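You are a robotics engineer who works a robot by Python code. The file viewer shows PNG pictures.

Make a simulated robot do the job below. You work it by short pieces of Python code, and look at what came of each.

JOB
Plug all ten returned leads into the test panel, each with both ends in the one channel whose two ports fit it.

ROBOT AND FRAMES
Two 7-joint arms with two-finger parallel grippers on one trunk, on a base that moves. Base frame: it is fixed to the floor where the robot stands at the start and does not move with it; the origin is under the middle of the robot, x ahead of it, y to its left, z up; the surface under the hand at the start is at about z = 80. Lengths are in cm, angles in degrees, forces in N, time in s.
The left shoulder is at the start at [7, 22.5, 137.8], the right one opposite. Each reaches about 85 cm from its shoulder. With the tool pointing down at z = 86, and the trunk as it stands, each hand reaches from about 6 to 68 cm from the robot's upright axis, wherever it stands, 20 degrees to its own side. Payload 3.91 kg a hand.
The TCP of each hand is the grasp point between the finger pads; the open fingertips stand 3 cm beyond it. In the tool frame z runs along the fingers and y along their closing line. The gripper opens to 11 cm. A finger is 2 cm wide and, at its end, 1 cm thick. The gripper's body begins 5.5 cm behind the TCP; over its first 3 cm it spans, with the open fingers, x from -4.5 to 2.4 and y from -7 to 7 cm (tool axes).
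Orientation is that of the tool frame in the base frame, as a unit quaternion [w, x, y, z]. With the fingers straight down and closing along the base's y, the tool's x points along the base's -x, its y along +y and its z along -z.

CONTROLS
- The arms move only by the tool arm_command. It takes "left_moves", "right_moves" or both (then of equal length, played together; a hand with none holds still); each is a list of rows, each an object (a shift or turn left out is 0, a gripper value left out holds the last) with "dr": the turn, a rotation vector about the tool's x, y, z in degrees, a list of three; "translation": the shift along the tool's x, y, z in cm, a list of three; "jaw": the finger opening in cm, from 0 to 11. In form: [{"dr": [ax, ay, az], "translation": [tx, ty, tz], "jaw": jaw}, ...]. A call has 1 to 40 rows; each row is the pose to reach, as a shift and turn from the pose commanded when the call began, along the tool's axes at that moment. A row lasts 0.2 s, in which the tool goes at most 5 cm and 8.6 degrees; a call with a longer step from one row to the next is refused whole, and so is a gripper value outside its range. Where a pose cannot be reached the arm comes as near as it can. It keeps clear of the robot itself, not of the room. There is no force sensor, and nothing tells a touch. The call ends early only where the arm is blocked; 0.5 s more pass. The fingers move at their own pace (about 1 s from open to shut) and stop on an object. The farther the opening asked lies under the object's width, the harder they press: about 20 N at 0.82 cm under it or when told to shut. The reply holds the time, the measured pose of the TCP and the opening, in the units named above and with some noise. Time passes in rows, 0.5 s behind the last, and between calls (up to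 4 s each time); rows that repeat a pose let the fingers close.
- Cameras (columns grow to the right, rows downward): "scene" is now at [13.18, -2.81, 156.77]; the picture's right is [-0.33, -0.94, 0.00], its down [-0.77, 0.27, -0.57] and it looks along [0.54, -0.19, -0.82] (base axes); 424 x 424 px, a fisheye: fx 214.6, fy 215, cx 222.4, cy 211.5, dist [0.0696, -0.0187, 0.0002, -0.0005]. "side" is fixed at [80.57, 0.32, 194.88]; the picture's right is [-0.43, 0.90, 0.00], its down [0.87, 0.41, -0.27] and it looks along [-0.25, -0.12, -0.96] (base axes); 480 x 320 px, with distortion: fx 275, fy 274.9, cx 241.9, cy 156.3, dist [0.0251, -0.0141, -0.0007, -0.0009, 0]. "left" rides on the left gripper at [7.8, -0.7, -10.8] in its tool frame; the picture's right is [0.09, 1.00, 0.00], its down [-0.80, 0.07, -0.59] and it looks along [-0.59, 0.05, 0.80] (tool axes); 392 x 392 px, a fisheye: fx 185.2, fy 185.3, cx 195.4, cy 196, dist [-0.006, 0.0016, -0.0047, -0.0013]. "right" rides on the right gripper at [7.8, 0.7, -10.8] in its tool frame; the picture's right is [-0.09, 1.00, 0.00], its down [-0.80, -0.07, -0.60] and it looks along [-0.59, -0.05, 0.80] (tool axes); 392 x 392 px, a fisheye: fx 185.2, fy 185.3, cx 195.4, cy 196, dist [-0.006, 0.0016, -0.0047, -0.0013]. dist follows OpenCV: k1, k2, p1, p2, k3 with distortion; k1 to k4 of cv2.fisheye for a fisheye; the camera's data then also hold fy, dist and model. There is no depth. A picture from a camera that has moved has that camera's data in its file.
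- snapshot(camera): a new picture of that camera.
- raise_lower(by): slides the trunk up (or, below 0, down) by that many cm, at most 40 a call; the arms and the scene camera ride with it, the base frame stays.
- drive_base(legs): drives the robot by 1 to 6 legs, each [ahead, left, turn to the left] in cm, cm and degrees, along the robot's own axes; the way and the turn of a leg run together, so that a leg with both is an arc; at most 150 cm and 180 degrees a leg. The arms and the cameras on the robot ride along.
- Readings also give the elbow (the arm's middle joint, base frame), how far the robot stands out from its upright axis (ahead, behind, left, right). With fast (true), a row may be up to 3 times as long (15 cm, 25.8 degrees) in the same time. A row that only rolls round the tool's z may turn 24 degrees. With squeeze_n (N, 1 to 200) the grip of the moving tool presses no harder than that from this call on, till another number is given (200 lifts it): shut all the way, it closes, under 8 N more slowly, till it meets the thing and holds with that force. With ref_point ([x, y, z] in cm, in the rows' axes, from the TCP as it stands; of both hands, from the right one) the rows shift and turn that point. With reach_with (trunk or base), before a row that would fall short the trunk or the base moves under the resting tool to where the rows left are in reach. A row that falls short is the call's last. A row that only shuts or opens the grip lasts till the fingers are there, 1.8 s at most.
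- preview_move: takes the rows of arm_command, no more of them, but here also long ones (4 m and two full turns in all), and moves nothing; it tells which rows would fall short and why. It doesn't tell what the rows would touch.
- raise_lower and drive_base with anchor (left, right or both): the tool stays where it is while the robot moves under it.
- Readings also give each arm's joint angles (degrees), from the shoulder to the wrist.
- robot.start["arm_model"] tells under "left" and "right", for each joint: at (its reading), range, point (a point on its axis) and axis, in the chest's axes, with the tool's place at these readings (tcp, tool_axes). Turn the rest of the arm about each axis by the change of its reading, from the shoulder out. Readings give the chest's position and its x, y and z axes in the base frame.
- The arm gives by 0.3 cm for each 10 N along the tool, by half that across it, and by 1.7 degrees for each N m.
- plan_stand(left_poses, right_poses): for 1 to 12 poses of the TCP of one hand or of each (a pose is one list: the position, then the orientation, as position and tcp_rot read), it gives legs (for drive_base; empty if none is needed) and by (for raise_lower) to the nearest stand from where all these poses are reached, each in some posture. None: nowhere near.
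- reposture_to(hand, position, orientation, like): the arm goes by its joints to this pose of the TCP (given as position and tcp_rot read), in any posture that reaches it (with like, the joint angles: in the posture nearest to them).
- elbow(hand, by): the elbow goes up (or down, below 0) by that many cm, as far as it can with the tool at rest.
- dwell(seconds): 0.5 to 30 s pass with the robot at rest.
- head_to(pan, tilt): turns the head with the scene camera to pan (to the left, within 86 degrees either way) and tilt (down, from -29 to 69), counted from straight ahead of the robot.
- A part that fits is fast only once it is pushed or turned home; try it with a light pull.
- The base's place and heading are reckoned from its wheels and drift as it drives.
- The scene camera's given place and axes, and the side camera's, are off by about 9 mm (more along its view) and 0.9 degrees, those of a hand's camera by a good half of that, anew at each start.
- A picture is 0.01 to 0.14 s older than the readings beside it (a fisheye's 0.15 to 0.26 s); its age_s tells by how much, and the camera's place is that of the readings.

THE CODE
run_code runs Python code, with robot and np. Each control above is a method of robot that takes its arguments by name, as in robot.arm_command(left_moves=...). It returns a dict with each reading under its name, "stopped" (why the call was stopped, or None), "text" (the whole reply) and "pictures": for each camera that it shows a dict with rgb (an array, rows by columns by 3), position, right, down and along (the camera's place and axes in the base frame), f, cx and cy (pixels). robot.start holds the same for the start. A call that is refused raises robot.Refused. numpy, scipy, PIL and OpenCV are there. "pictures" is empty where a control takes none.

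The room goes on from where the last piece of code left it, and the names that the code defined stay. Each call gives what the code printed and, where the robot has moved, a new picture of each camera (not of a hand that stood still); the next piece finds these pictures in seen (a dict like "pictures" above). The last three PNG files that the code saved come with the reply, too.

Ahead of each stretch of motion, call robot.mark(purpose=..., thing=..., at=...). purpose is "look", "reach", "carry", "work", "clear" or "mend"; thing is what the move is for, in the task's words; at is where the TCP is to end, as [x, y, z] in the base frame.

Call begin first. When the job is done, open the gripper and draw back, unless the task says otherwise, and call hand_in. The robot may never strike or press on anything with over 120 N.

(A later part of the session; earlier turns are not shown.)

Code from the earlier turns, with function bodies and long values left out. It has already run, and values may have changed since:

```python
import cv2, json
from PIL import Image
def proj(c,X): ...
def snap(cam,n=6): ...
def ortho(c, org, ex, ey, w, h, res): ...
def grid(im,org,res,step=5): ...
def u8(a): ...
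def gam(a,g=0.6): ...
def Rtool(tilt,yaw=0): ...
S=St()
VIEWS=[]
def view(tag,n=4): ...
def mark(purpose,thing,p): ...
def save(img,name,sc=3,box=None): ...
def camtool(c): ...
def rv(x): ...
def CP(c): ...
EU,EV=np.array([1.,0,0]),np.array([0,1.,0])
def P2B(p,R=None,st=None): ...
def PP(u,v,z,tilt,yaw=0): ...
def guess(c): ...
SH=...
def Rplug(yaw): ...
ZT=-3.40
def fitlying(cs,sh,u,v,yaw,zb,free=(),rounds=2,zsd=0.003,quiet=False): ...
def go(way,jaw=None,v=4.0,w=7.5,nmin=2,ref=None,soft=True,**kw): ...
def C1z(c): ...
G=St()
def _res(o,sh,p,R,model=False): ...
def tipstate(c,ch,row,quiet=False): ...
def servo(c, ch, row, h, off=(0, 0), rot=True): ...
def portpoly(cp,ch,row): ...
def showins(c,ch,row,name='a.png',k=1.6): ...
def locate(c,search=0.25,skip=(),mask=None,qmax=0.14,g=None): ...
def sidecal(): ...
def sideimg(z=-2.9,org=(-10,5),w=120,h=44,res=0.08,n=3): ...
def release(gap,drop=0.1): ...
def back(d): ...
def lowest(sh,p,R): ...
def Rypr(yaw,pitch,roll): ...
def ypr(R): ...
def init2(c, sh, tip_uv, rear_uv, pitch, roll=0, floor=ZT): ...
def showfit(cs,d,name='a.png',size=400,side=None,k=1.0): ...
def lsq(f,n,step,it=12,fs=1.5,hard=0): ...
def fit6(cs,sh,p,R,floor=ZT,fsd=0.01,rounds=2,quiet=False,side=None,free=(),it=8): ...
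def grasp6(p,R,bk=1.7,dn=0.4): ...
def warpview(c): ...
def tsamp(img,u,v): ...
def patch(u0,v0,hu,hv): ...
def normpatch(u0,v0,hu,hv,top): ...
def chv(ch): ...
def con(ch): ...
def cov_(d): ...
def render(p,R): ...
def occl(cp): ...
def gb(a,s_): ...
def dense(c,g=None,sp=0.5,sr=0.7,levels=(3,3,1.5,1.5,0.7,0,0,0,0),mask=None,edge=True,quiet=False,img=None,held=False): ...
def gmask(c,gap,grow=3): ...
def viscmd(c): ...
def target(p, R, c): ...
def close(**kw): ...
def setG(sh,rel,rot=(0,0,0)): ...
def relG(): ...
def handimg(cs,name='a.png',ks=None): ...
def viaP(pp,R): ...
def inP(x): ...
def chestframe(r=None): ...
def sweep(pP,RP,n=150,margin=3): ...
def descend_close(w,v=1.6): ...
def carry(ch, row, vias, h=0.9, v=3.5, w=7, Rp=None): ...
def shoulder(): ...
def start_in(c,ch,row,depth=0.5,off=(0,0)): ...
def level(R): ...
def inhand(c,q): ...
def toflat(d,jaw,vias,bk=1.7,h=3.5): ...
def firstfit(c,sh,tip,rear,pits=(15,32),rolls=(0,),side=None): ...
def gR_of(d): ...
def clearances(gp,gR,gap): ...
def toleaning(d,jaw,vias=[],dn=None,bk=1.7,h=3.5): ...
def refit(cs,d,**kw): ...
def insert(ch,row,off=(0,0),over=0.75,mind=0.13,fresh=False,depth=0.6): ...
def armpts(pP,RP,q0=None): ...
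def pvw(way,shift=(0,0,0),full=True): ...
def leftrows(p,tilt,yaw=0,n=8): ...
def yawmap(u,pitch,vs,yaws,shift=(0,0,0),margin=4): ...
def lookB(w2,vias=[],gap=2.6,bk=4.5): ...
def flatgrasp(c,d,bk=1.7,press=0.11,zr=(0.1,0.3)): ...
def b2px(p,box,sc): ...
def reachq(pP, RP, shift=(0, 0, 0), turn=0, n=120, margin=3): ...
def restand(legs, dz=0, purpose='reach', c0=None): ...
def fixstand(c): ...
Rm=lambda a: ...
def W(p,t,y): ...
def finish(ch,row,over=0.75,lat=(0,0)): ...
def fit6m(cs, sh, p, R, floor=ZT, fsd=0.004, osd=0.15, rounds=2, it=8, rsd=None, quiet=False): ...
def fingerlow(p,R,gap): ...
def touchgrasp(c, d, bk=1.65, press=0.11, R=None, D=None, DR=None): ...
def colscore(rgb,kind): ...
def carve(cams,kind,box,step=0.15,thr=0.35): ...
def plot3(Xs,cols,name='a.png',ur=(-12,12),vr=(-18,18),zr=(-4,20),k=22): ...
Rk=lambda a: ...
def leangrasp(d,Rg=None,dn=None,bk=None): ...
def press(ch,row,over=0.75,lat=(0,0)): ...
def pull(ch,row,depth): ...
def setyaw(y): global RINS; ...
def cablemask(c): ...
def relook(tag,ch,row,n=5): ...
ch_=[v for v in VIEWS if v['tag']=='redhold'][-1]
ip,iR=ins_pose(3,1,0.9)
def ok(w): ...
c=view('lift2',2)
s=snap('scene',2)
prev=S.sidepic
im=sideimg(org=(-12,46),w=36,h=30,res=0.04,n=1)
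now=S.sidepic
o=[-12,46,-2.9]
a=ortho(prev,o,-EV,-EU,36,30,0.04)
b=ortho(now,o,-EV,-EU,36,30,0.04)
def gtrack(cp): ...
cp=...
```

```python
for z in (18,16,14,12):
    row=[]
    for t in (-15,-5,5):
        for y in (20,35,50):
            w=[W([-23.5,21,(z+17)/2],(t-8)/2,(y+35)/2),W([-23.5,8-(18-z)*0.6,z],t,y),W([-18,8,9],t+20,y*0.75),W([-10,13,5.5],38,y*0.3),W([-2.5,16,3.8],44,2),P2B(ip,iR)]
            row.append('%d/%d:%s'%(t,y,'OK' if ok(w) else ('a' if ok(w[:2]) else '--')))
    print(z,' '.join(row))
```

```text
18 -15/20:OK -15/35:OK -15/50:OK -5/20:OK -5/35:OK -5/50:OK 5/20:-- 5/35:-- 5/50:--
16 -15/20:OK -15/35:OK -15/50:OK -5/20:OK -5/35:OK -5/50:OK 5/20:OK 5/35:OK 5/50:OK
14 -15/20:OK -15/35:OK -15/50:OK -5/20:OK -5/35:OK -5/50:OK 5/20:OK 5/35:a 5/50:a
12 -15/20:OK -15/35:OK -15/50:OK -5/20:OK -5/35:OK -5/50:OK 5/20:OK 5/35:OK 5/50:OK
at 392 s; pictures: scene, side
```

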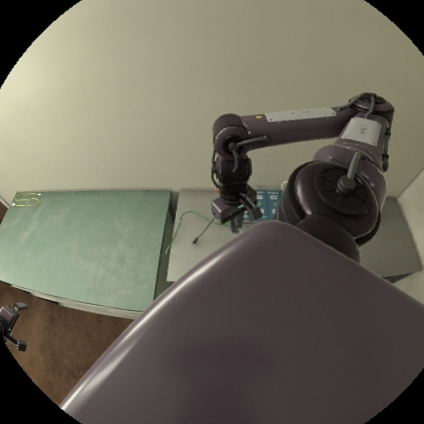

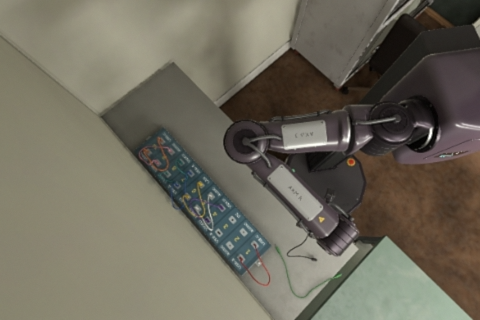

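```python
mark('carry',S.thing,P2B(ip))
go([W([-23.5,21,18],-7,35),W([-23.5,9,17.5],-5,35),W([-19,8,10.5],12,28)],ref=G.p,v=3.2,w=7)
Image.fromarray(u8(np.asarray(sideimg(org=(-10,30),w=66,h=44,res=0.055,n=1)))).save('a.png'); print(gtrack(S.sidepic))
```

```text
t 395.8 rows 14 tcp [57.67 14.63 98.  ] meas-cmd [ 0.14 -0.32  0.03] [-0.34  0.02  0.09] gap 1.43 q [37.3, 132.1, -127.0, 124.9, 4.4, -3.5, 93.9] chest 137.85
[55.58 55.94 57.03 -8.98 36.76]
at 396 s; pictures: scene, right, side, a.png
```

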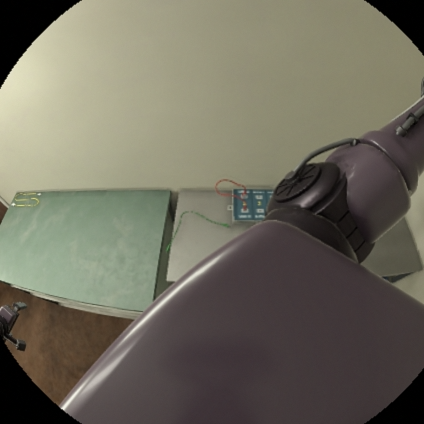

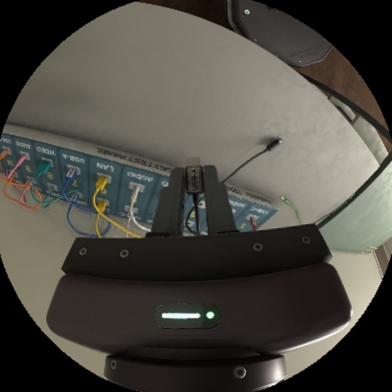

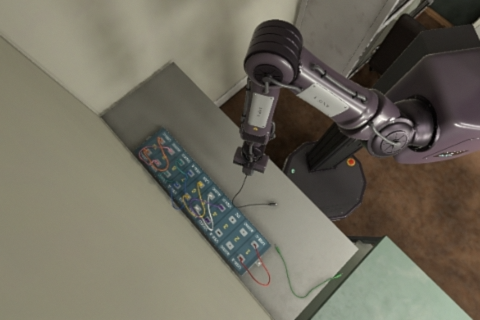

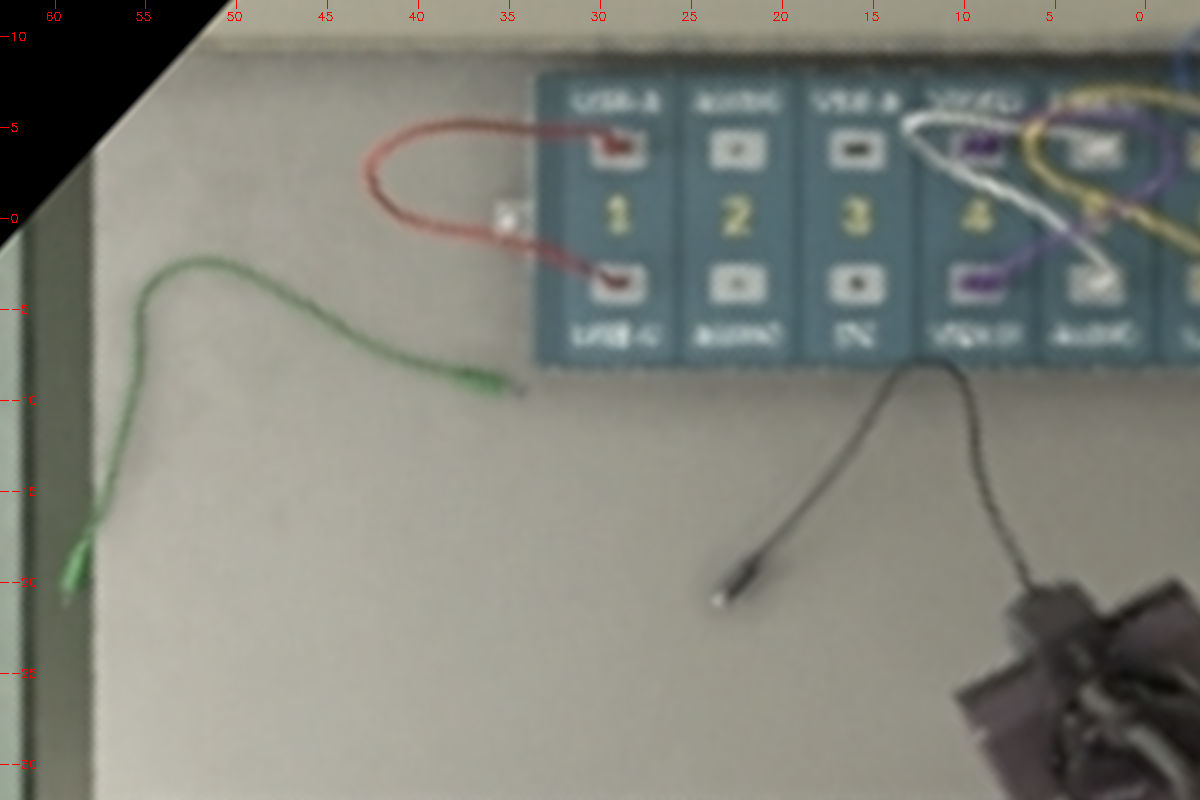

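```python
c=carry(3,1,[([-15.5,13.5,7.5],Rtool(30,16)),([-8.5,17,5.2],Rtool(42,6)),([-0.5,16.6,3.8],Rtool(45,1))],h=0.9); showins(c,3,1)
Image.fromarray(u8(np.asarray(sideimg(org=(-10,30),w=66,h=44,res=0.055,n=1)))).save('c.png'); print(gtrack(S.sidepic))
```

```text
t 398.5 rows 11 tcp [78.52 22.91 88.03] meas-cmd [-0.01 -0.3  -0.09] [-0.27 -0.15  0.29] gap 1.43 q [41.5, 91.3, -125.8, 95.1, 25.5, -38.8, 133.1] chest 137.95
t 399.1 meas-cmd [ 0.01 -0.43 -0.15] [-0.25 -0.26  0.3 ] gap 1.43 [41.4, 91.3, -125.8, 94.9, 25.5, -38.7, 133.1]
preins px 37442 edge 1 rms 5.6 last 0.003 sd 0.006 0.02 tool [ 1.21 15.84  4.64] vis-read [-0.42  0.08  0.24] [-0.26 -0.11 -0.21] vis-cmd [-0.38 -0.4   0.11] [-0.5  -0.39  0.06]
  tip-port [ 0.045 -0.165  0.734] turn [-0.2  -0.14  0.21]
[55.58 55.95 57.09 -8.98 36.74]
at 399 s; pictures: scene, right, side, a.png, c.png
```

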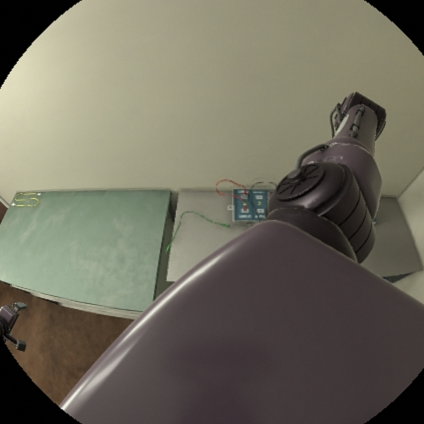

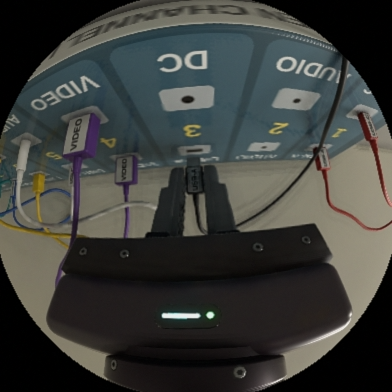

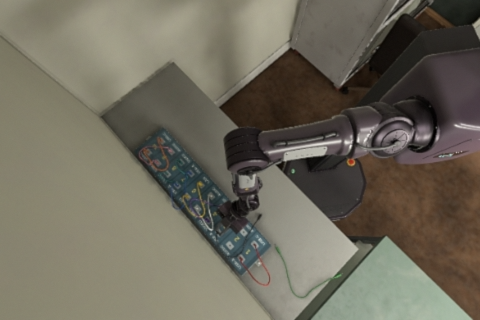

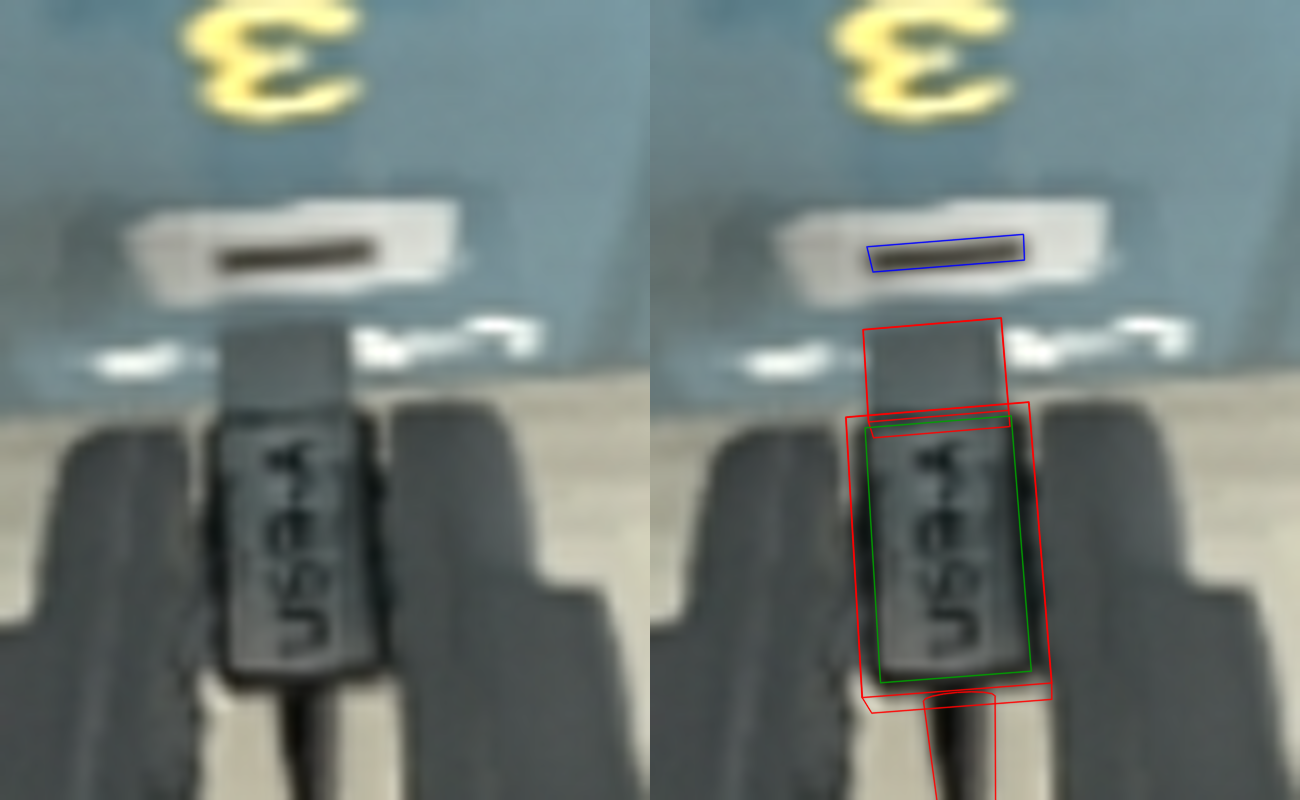

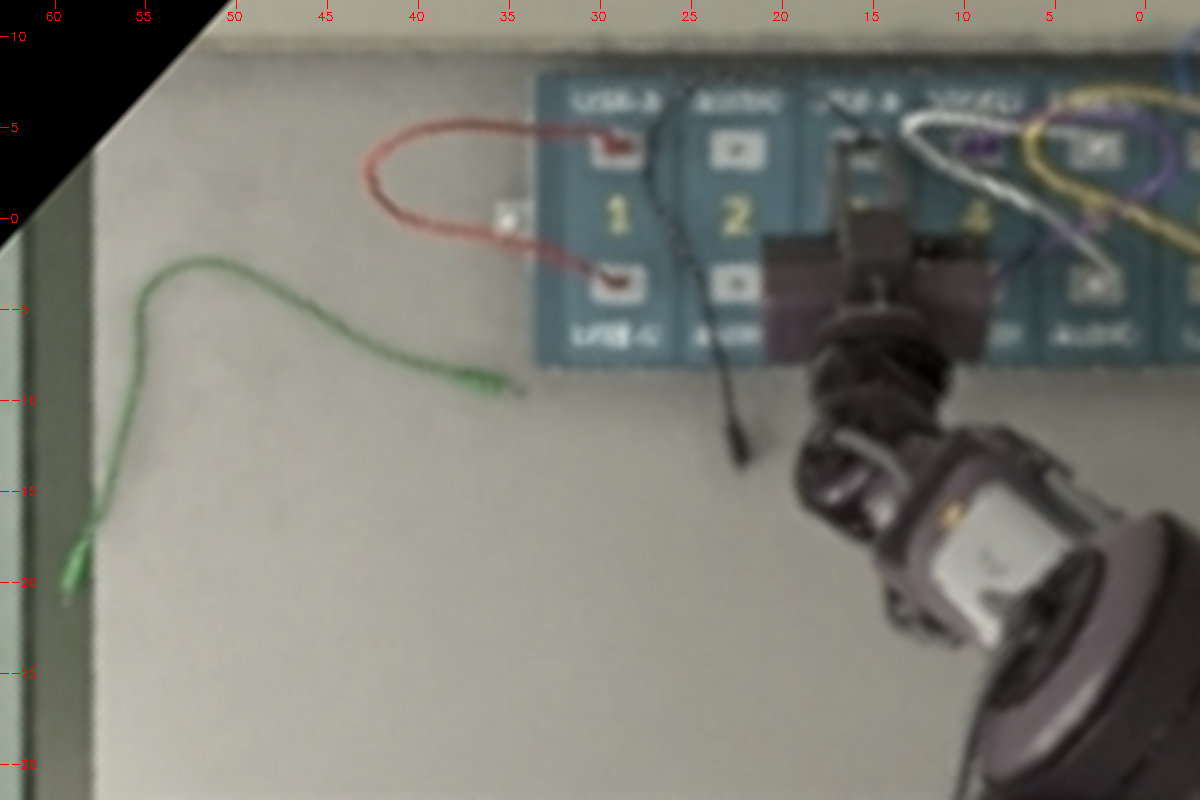

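```python
print(insert(3,1,mind=0.1))
Image.fromarray(u8(np.asarray(sideimg(org=(-10,30),w=66,h=44,res=0.055,n=1)))).save('c.png'); print(gtrack(S.sidepic))
```

```text
t 400.6 rows 6 tcp [78.54 22.98 86.99] meas-cmd [ 0.05 -0.41  0.2 ] [ 0.07 -0.97 -0.2 ] gap 1.43 q [40.5, 88.5, -126.2, 92.8, 26.3, -40.0, 135.4] chest 137.94
in px 35949 edge 0 rms 5.6 last 0.002 sd 0.006 0.02 tool [ 1.14 16.05  3.73] vis-read [-0.49  0.05  0.3 ] [-0.21 -0.06 -0.17] vis-cmd [-0.42 -0.37  0.52] [-0.24 -1.04 -0.4 ]
  tip-port [ 0.007  0.049 -0.158] turn [ 0.27 -0.65 -0.45]
t 401.7 rows 5 tcp [78.6  23.07 86.5 ] meas-cmd [ 0.03 -0.32  0.68] [-0.34 -1.53 -0.23] gap 1.43 q [40.1, 87.1, -126.1, 91.3, 25.2, -40.1, 136.8] chest 137.94
home px 35015 edge 1 rms 5.4 last 0.004 sd 0.006 0.02 tool [ 1.16 16.04  3.08] vis-read [-0.48 -0.04  0.22] [-0.19  0.07 -0.22] vis-cmd [-0.48 -0.37  0.85] [-0.59 -1.49 -0.53]
  tip-port [ 0.005  0.018 -0.814] turn [-0.08 -0.4  -0.59]
t 402.7 rows 3 tcp [78.66 23.07 86.55] meas-cmd [ 0.16 -0.32 -0.2 ] [-0.62  0.16 -0.26] gap 1.43 q [40.4, 88.4, -125.5, 92.7, 24.3, -39.5, 136.0] chest 137.92
pull px 36082 edge 2 rms 5.5 last 0.004 sd 0.006 0.02 tool [ 1.22 16.03  3.14] vis-read [-0.51 -0.02  0.18] [ 0.04  0.14 -0.03] vis-cmd [-0.35 -0.38 -0.02] [-0.57  0.28 -0.3 ]
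  tip-port [-0.006  0.018 -0.802] turn [-0.06  0.67 -0.36]
depth 0.814 -> 0.802
True
[55.51 55.94 57.09 -8.98 36.75]
at 403 s; pictures: scene, right, side, a.png, c.png
```

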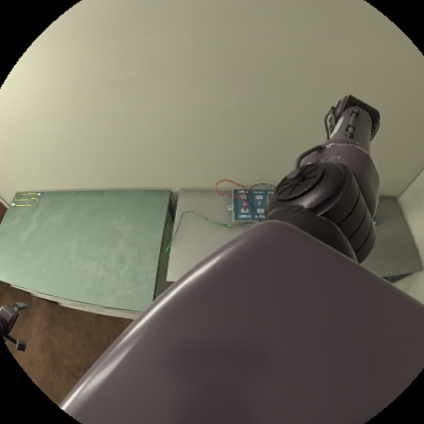

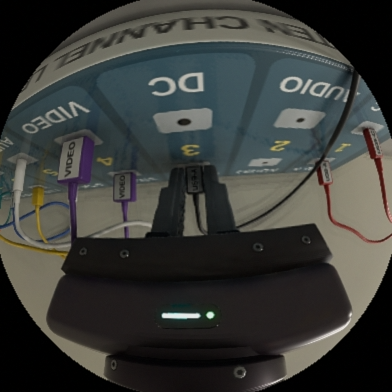

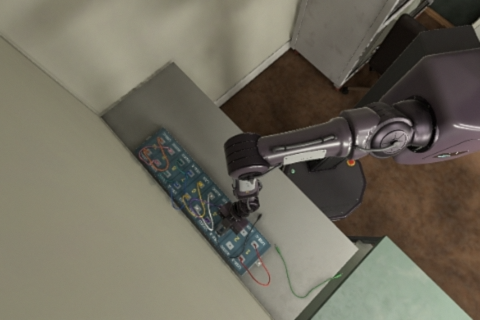

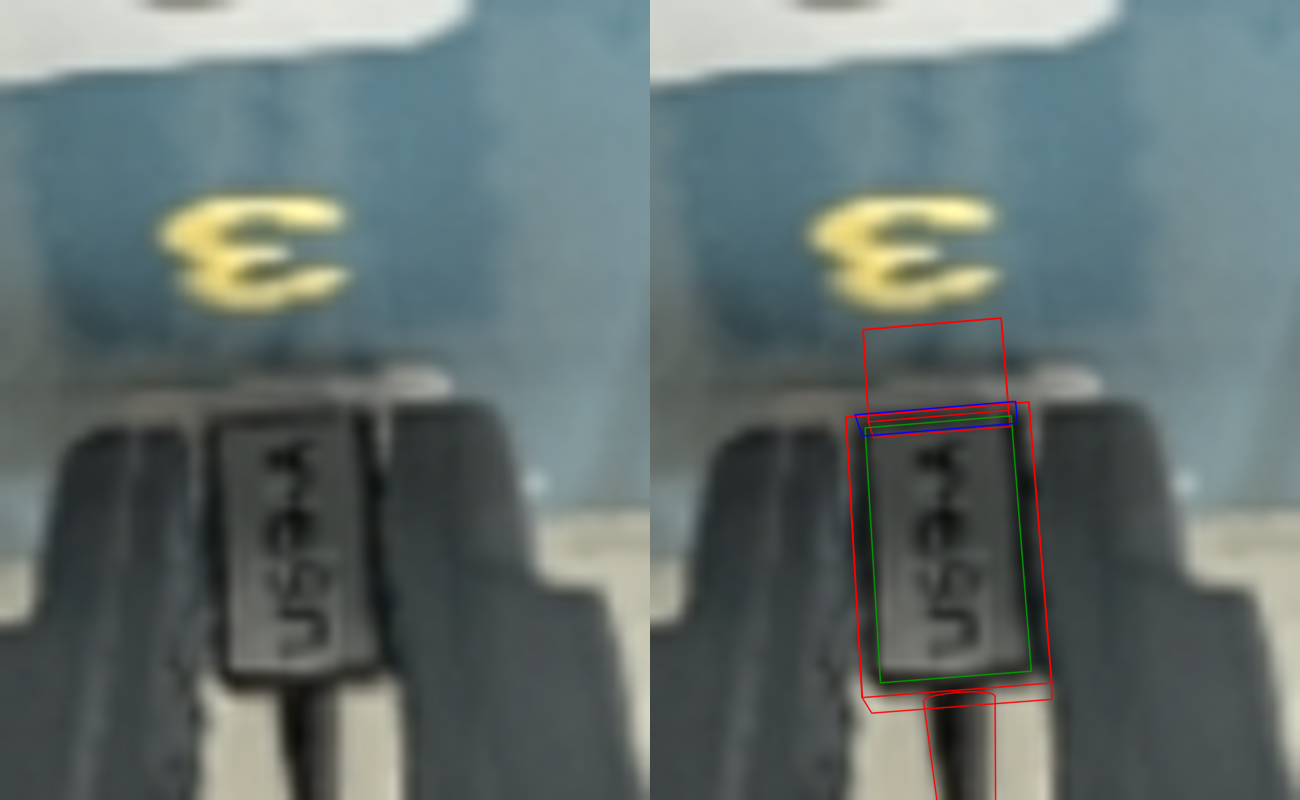

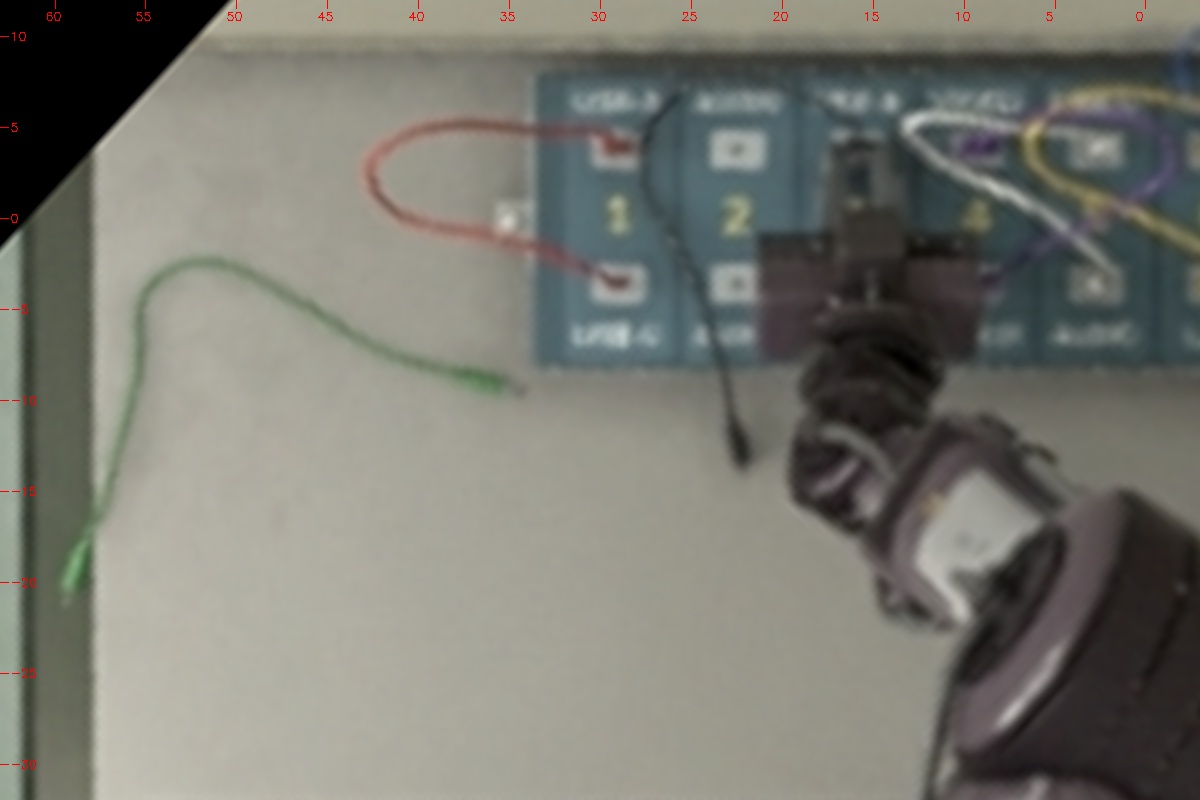

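```python
w2=PP(-11.5,21.3,8.5,6,8); print(pvw([back(4.5),w2]))
release(2.6); S.thing='black lead, DC plug'; mark('reach',S.thing,w2[0])
go([back(4.5),PP(-6.5,17.5,8.5,30,3),w2]); cB1=view('B',8); dense(cB1,guess(cB1),sr=1.5)
save(gam(cB1['rgb'],0.8),'b.png',3); Image.fromarray(u8(np.asarray(sideimg(org=(-10,30),w=66,h=44,res=0.055,n=1)))).save('c.png'); print(gtrack(S.sidepic))
```

```text
every row is in reach
t 403.8 rows 2 tcp [78.5  23.13 86.58] meas-cmd [ 0.   -0.26 -0.07] [-0.1  -0.11 -0.19] gap 2.56 q [40.1, 88.1, -125.7, 92.5, 25.3, -39.6, 136.0] chest 137.93
t 406.1 rows 10 tcp [65.3  28.09 91.97] meas-cmd [-0.17 -0.28 -0.11] [-0.24 -0.31 -0.04] gap 2.56 q [43.9, 107.5, -104.2, 116.3, -26.6, -15.0, 138.5] chest 137.93
B px 8602 edge 0 rms 5.1 last 0.004 sd 0.025 0.07 tool [-11.88  21.11   8.72] vis-read [-0.29  0.12  0.39] [-0.1   0.02 -0.12] vis-cmd [-0.38 -0.19  0.22] [-0.37 -0.25 -0.18]
[55.54 55.96 57.13 -8.98 36.75]
at 406 s; pictures: scene, right, side, b.png, c.png
```

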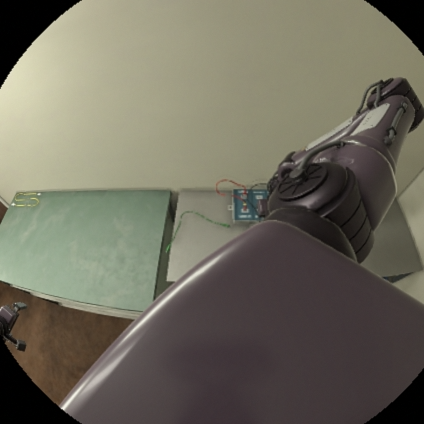

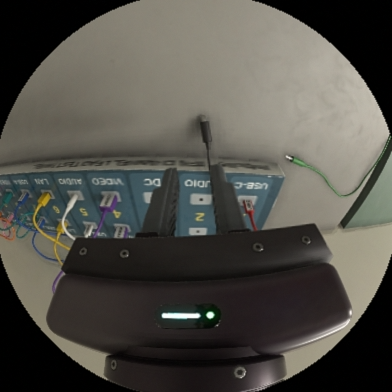

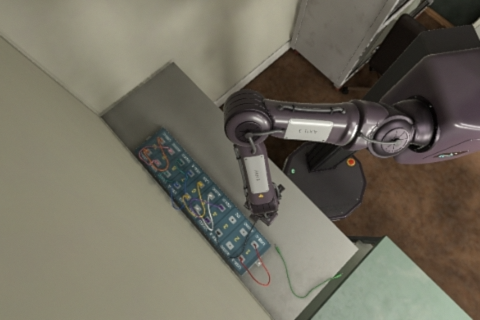

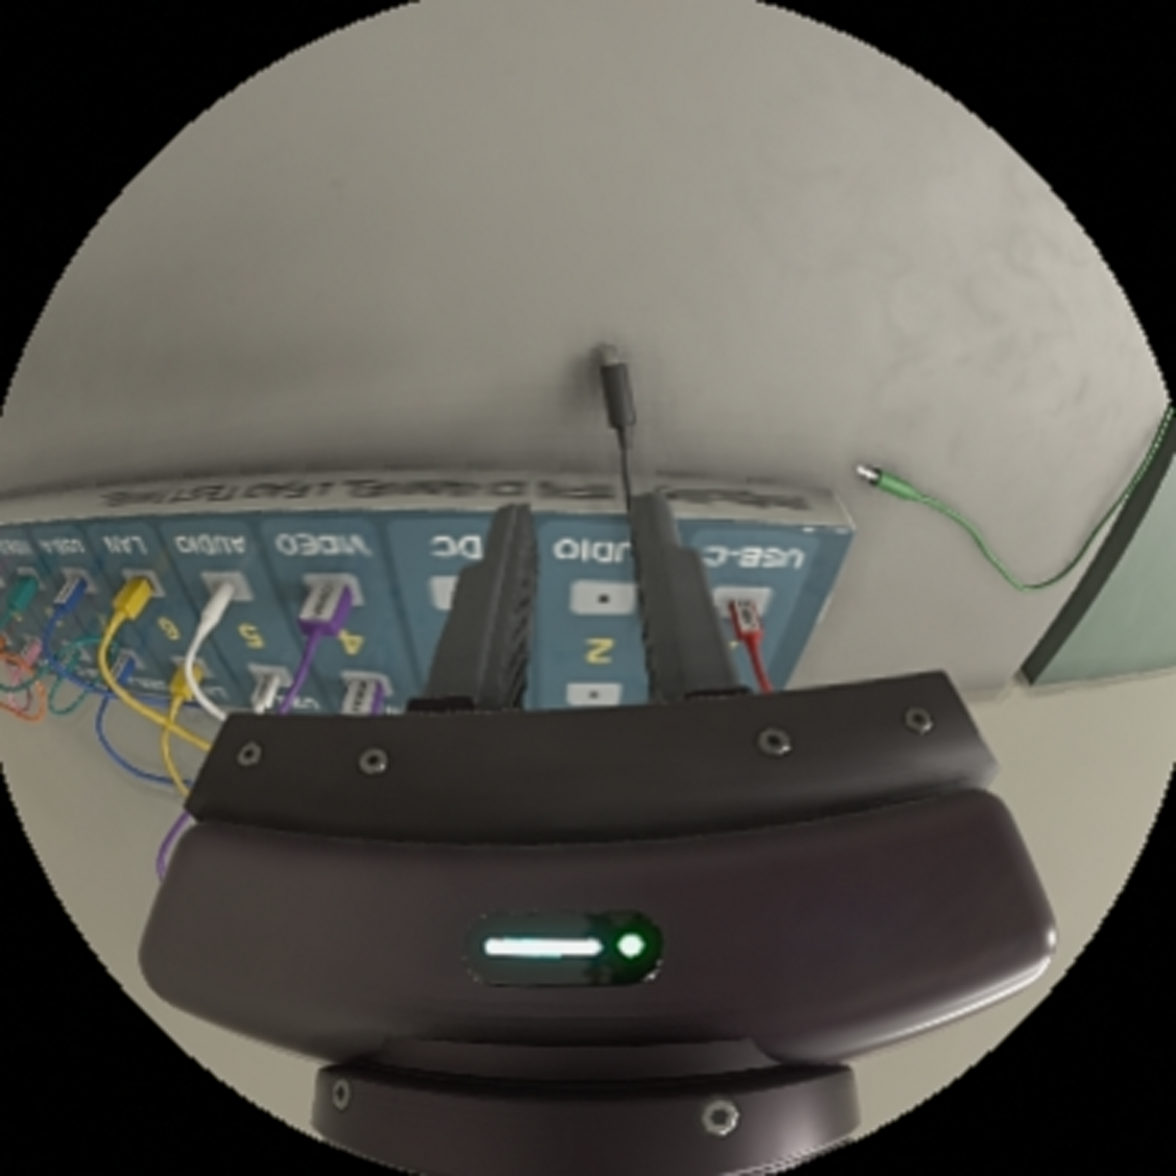

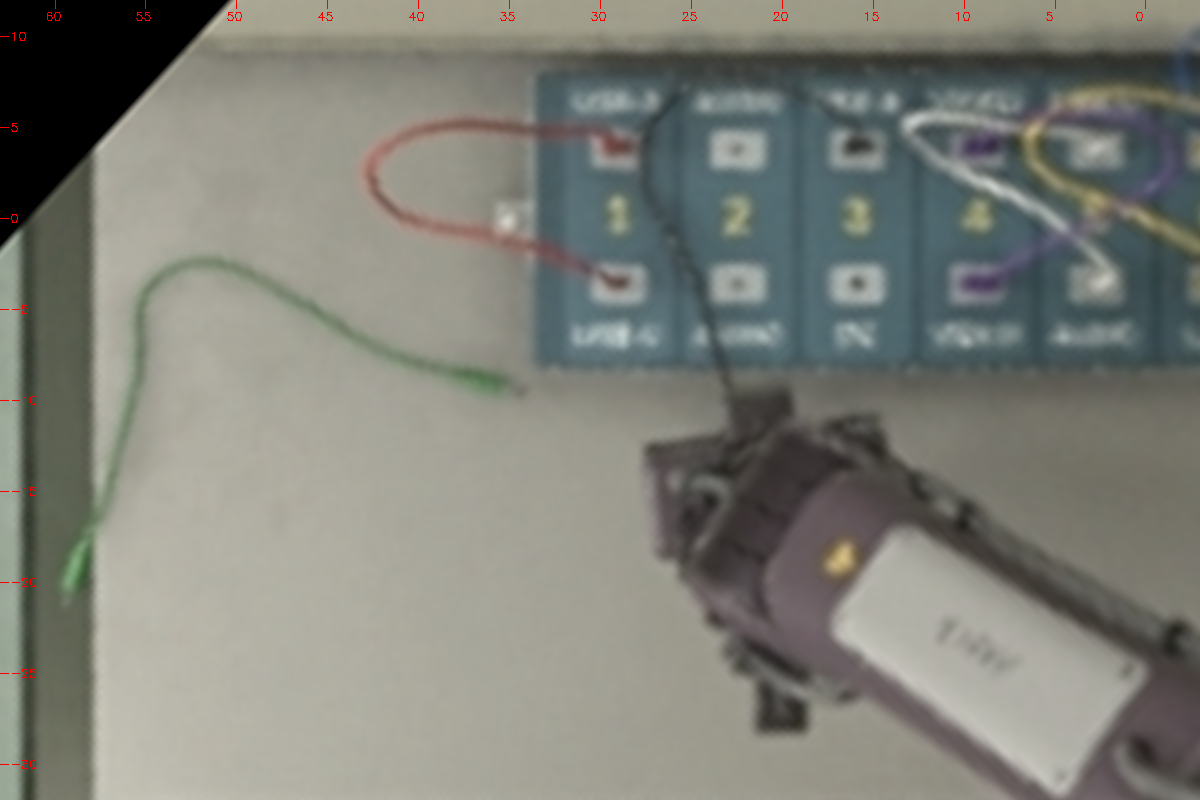

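```python
cs=[v for v in VIEWS if v['tag'] in('prepick','grip')][-2:]; print([(v['tag'],v['i']) for v in cs])
for cc in cs+[ch_]:
    q=fitlying([cc],SH['DC'],-16.8,50.05,-0.7,ZT,free=('L','W','Lt','Wt'),rounds=3)
q=fitlying([cs[1]],SH['DC'],-16.8,50.0,-0.7,ZT,free=('L','W','Lt','Wt'),rounds=3); showfit([cs[1]],q,name='c.png',size=500)
d=firstfit(cB1,q['sh'],(609/3-.33,348/3-.33),(622/3-.33,428/3-.33),pits=(20,30,40)); showfit([cB1],d,size=500)
```

```text
[('prepick', 148), ('grip', 149)]
u -16.877 v 50.066 yaw 4.0 bottom -3.400 axis -3.048 top -2.695 {'L': 2.388, 'W': 0.705, 'Lt': 0.797, 'Wt': 0.385} rms 0.82 sd [0.013 0.006 0.442 0.003] 1
u -16.892 v 50.035 yaw -0.9 bottom -3.401 axis -3.048 top -2.695 {'L': 2.386, 'W': 0.706, 'Lt': 0.804, 'Wt': 0.413} rms 0.84 sd [0.011 0.005 0.156 0.003] 1
u -16.833 v 50.207 yaw -2.2 bottom -3.401 axis -3.018 top -2.636 {'L': 2.374, 'W': 0.764, 'Lt': 0.829, 'Wt': 0.418} rms 0.79 sd [0.01  0.009 0.18  0.003] 1
u -16.850 v 50.073 yaw -1.3 bottom -3.401 axis -2.998 top -2.595 {'L': 2.323, 'W': 0.806, 'Lt': 0.866, 'Wt': 0.291} rms 0.86 sd [0.01  0.005 0.141 0.003] 1
shoulder [-13.333  22.239  -2.758] ypr [12.  37.1 -0.3] lowest 0.003 rms 0.444 sd [0.02 0.02 0.06 0.1  5.47 0.41] 1 {}
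shoulder [-13.341  22.239  -2.822] ypr [12.  31.5 -0.4] lowest 0.001 rms 0.444 sd [0.02 0.02 0.06 0.1  5.19 0.38] 1 {}
shoulder [-13.361  22.229  -3.005] ypr [11.2 11.7 -0.6] lowest 0.000 rms 0.421 sd [0.02 0.02 0.01 0.1  4.93 0.39] 1 {}
at 406 s; pictures: c.png, a.png
```

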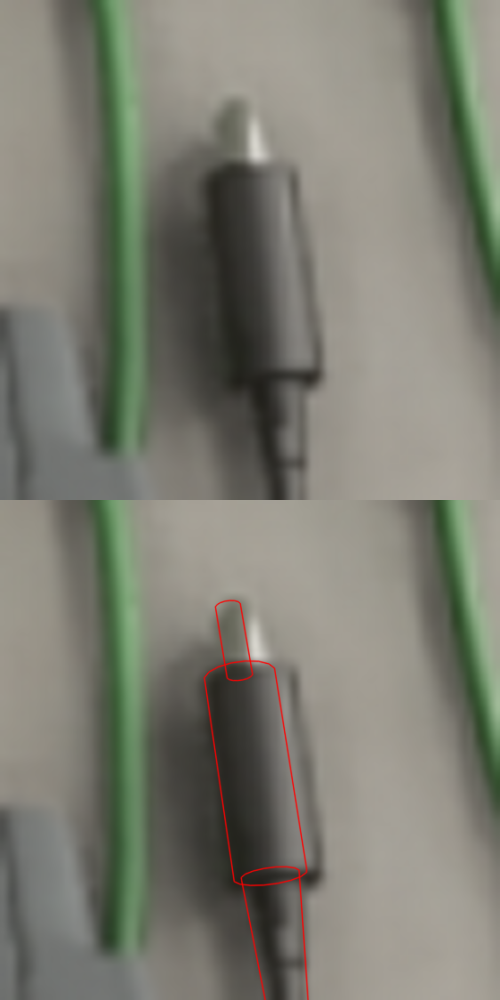

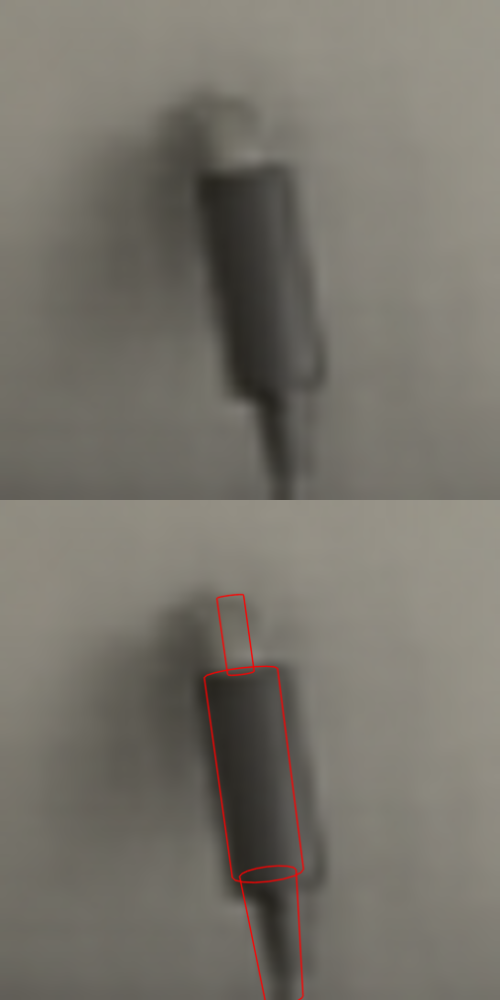

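```python
cpull=[v for v in VIEWS if v['tag']=='pull'][-1]
cp=CP(cpull); img=cv2.resize(u8(gam(cpull['rgb'],0.8)),None,fx=4,fy=4,interpolation=cv2.INTER_CUBIC)
sd=CP(S.sidepic) if 'cp' in S.sidepic else S.sidepic
for (u,v) in((-8.1,23.45),(-5,24.3),(0,26.6)):
    # ray of the side camera through this point of its ortho picture (z=-2.9)
    a=np.array([u,v,-2.9]); dr=sd['position']-a; dr/=dr[2]
    for z in np.arange(0,9,1.):
        X=a+dr*(z+2.9); uv=(proj(cp,X)+0.5)*4
        cv2.circle(img,tuple(int(t) for t in uv),3,(255,0,0),-1); cv2.putText(img,'%d'%z,(int(uv[0])+4,int(uv[1])),0,0.5,(255,255,0),1)
    print(a+dr*4)
Image.fromarray(img[100:1000,800:]).save('a.png')
```

```text
[-7.91840436 23.41157488  1.1       ]
[-4.92688697 24.23182965  1.1       ]
[-0.10185894 26.45134254  1.1       ]
at 406 s; pictures: a.png
```

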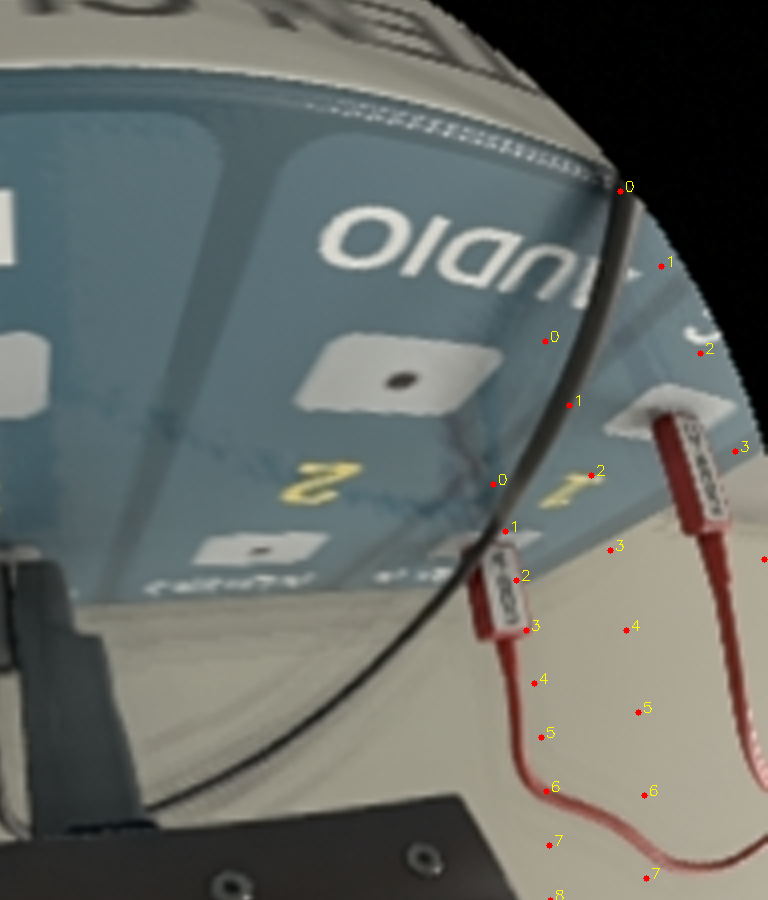

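```python
def edgefit(cs,sh,p,R,free=(),pitsd=3,floor=True,quiet=False,half=3.0,rounds=3,tool=False,sd=None):
    # silhouette fit for a dark round plug: outer edges of the body (sides, shoulder, rear)
    sh=dict(sh); p0,R0=p.copy(),R.copy(); x=np.zeros(5+len(free))
    def un(x):
        s2=dict(sh)
        for k,d_ in zip(free,x[5:]): s2[k]=sh[k]+d_
        s2['H']=s2['W']; return s2,p0+R0@x[:3],R0@rv([0,x[3],x[4]])
    def samples(cp,s2,p,R):
        c=R.T@(cp['position']-p); r=s2['W']/2; dd=np.hypot(c[1],c[2]); a0=np.arctan2(c[2],c[1]); da=np.arccos(r/dd); P=[];N=[];lab=[]
        for sg in(-1,1):
            a=a0+sg*da; n=np.array([0,np.cos(a),np.sin(a)])
            for t in np.linspace(0.15,0.85,8): P.append(np.array([-t*s2['L'],0,0])+r*n); N.append(n); lab.append(sg)
        for xe,sg in((0,1),(-s2['L'],-1)):
            far=(c[0]-xe)*sg>0
            for k in(-0.85,-0.75,0.75,0.85):
                a=a0+np.arcsin(k); n=np.array([0,np.cos(a),np.sin(a)])
                if far: n=n-2*(n@[0,np.cos(a0),np.sin(a0)])*np.array([0,np.cos(a0),np.sin(a0)])
                P.append(np.array([xe,0,0])+r*n); N.append(np.array([sg,0,0.])); lab.append(2*sg)
        return np.array(P)@R.T+p,np.array(N)@R.T,np.array(lab)
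    cps=[camtool(c) if tool else CP(c) for c in cs]
    for rd in range(rounds):
        obs=[]
        for cp in cps:
            X,N,lab=samples(cp,*un(x)); uv=proj(cp,X); n=proj(cp,X+0.05*N)-uv; n/=np.linalg.norm(n,axis=1)[:,None]
            g=cp['rgb'].astype(np.float32).mean(2); ts=np.arange(-half,half+.01,0.1); pts=(uv[:,None]+ts[None,:,None]*n[:,None]).astype(np.float32)
            pr=cv2.remap(g,pts[...,0],pts[...,1],cv2.INTER_CUBIC); dg=np.gradient(cv2.GaussianBlur(pr,(0,0),3,sigmaY=0.01),axis=1); i=dg.argmax(1); w=dg.max(1)
            obs.append((uv+ts[i][:,None]*n,n,(i>2)&(i<len(ts)-3)&(w>0.4)))
        def res(x):
            s2,p,R=un(x); e=[]
            for cp,(o,n,okk) in zip(cps,obs): r=(((proj(cp,samples(cp,s2,p,R)[0])-o)*n).sum(1))*okk/0.25; e.append(r/np.sqrt(np.sqrt(1+r**2)))
            e.append(x[:5]/np.array(sd or [1,1,1,pitsd,10])); e.append(x[5:]/0.15)
            if floor:
                tip=p+R[:,0]*s2['Lt']; k=np.sqrt(1-R[2,0]**2); low=min(tip[2]-s2['Wt']/2*k,p[2]-s2['W']/2*k); e.append([(low-ZT)/0.02])
            return np.concatenate(e)
        from scipy.optimize import least_squares
        so=least_squares(res,x,diff_step=None,x_scale=np.r_[.1,.1,.1,3,3,np.full(len(free),.1)]); x=so.x
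    s2,p,R=un(x); cov=np.sqrt(np.diag(np.linalg.inv(so.jac.T@so.jac)))
    if not quiet: print('shoulder',p.round(3),'ypr',ypr(R).round(1) if not tool else x.round(3),{k:round(float(s2[k]),3) for k in free},'rms %.2f'%so.fun.std(),'sd',cov.round(2),[int(o[2].sum()) for o in obs])
    return dict(sh=s2,p=p,R=R)
for cc in (cs[1],ch_):
    q=edgefit([cc],SH['DC'],np.array([-16.85,50.03,ZT+0.525]),Rplug(-1),free=('L','W'),pitsd=0.1)
q=edgefit([cs[1]],SH['DC'],np.array([-16.85,50.03,ZT+0.525]),Rplug(-1),free=('L','W'),pitsd=0.1); showfit([cs[1]],q,name='c.png',size=500)
d=edgefit([cB1],SH['DC'],np.array([-13.35,22.3,-2.69]),Rypr(11,30,0),free=('L','W'),pitsd=2); showfit([cB1],d,size=500)
```

```text
shoulder [-16.75   50.169  -2.865] ypr [-2.8  0.  -0. ] {'L': 2.321, 'W': 1.07} rms 0.57 sd [0.02 0.02 0.02 0.1  0.65 0.02 0.01] [24]
shoulder [-16.755  50.007  -2.889] ypr [-6.1 -0.   0. ] {'L': 2.333, 'W': 1.022} rms 0.99 sd [0.03 0.03 0.02 0.1  1.05 0.03 0.02] [24]
shoulder [-16.75   50.169  -2.865] ypr [-2.8  0.  -0. ] {'L': 2.321, 'W': 1.07} rms 0.57 sd [0.02 0.02 0.02 0.1  0.65 0.02 0.01] [24]
shoulder [-13.462  22.221  -2.66 ] ypr [14.  30.2  1.5] {'L': 2.428, 'W': 1.08} rms 0.42 sd [0.02 0.02 0.03 1.97 0.77 0.03 0.02] [24]
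at 406 s; pictures: c.png, a.png
```

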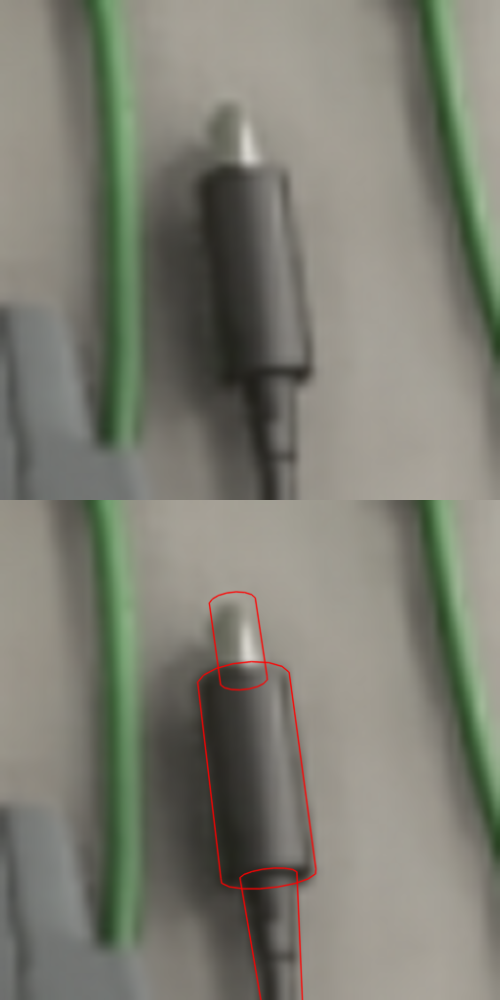

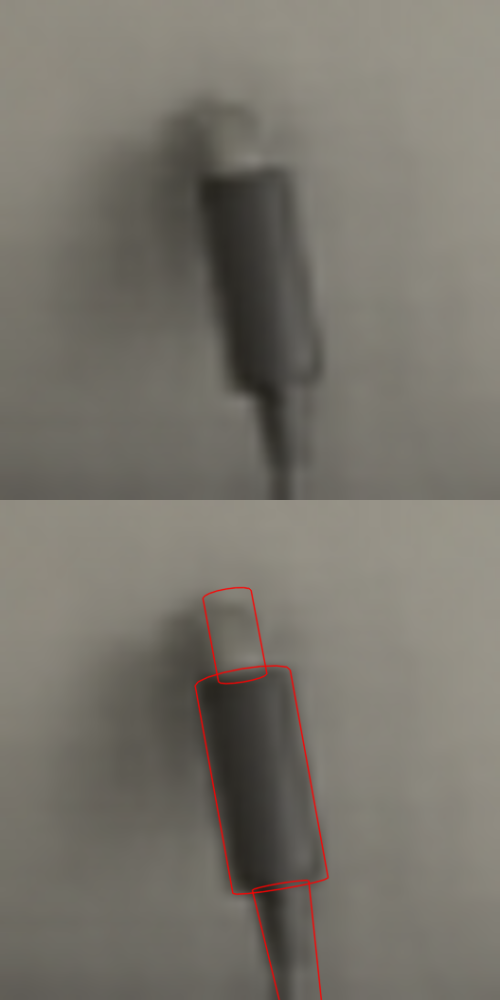

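```python
SH['DC'].update(L=2.37,Lt=0.86,W=1.06,H=1.06)
d=edgefit([cB1],SH['DC'],np.array([-13.46,22.22,-2.7]),Rypr(12.5,30,0),pitsd=2); d['R']=Rypr(12.5,ypr(d['R'])[1],0)
S.DP=np.array([-0.33,-0.24,0.17])
c=toleaning(d,2.4,dn=0.66,bk=1.7)
d1=edgefit([c],SH['DC'],d['p'],d['R'],pitsd=2); d=edgefit([c,cB1],SH['DC'],d['p'],d['R'],pitsd=5); showfit([c,cB1],d,size=500); save(gam(c['rgb'],0.8),'b.png',3)
```

```text
shoulder [-13.409  22.227  -2.704] ypr [14.3 32.3  0.9] {} rms 0.55 sd [0.02 0.02 0.03 1.79 0.84] [24]
fingers over bench 1.04 body lowest 5.2 over panel 5.2 wrist [-8. 23. 19.]
t 407.7 rows 5 tcp [63.52 29.06 87.06] meas-cmd [ 0.01 -0.4  -0.11] [-0.21 -0.15 -0.04] gap 2.37 q [43.3, 93.0, -101.7, 100.5, -40.4, 2.4, 137.7] chest 137.93
prepick px 3533 edge 9 rms 4.9 last 0.0 sd 0.034 0.07 tool [-13.88  22.17   3.73] vis-read [-0.45  0.09  0.26] [-0.11  0.14 -0.01] vis-cmd [-0.42 -0.22  0.15] [-0.3  -0.05 -0.07]
shoulder [-13.403  22.213  -2.7  ] ypr [13.7 33.   0.6] {} rms 0.59 sd [0.01 0.02 0.03 1.7  0.71] [24]
shoulder [-13.407  22.23   -2.647] ypr [13.5 38.3  0.6] {} rms 0.65 sd [0.02 0.01 0.03 3.41 0.54] [24, 24]
at 408 s; pictures: scene, right, side, a.png, b.png
```

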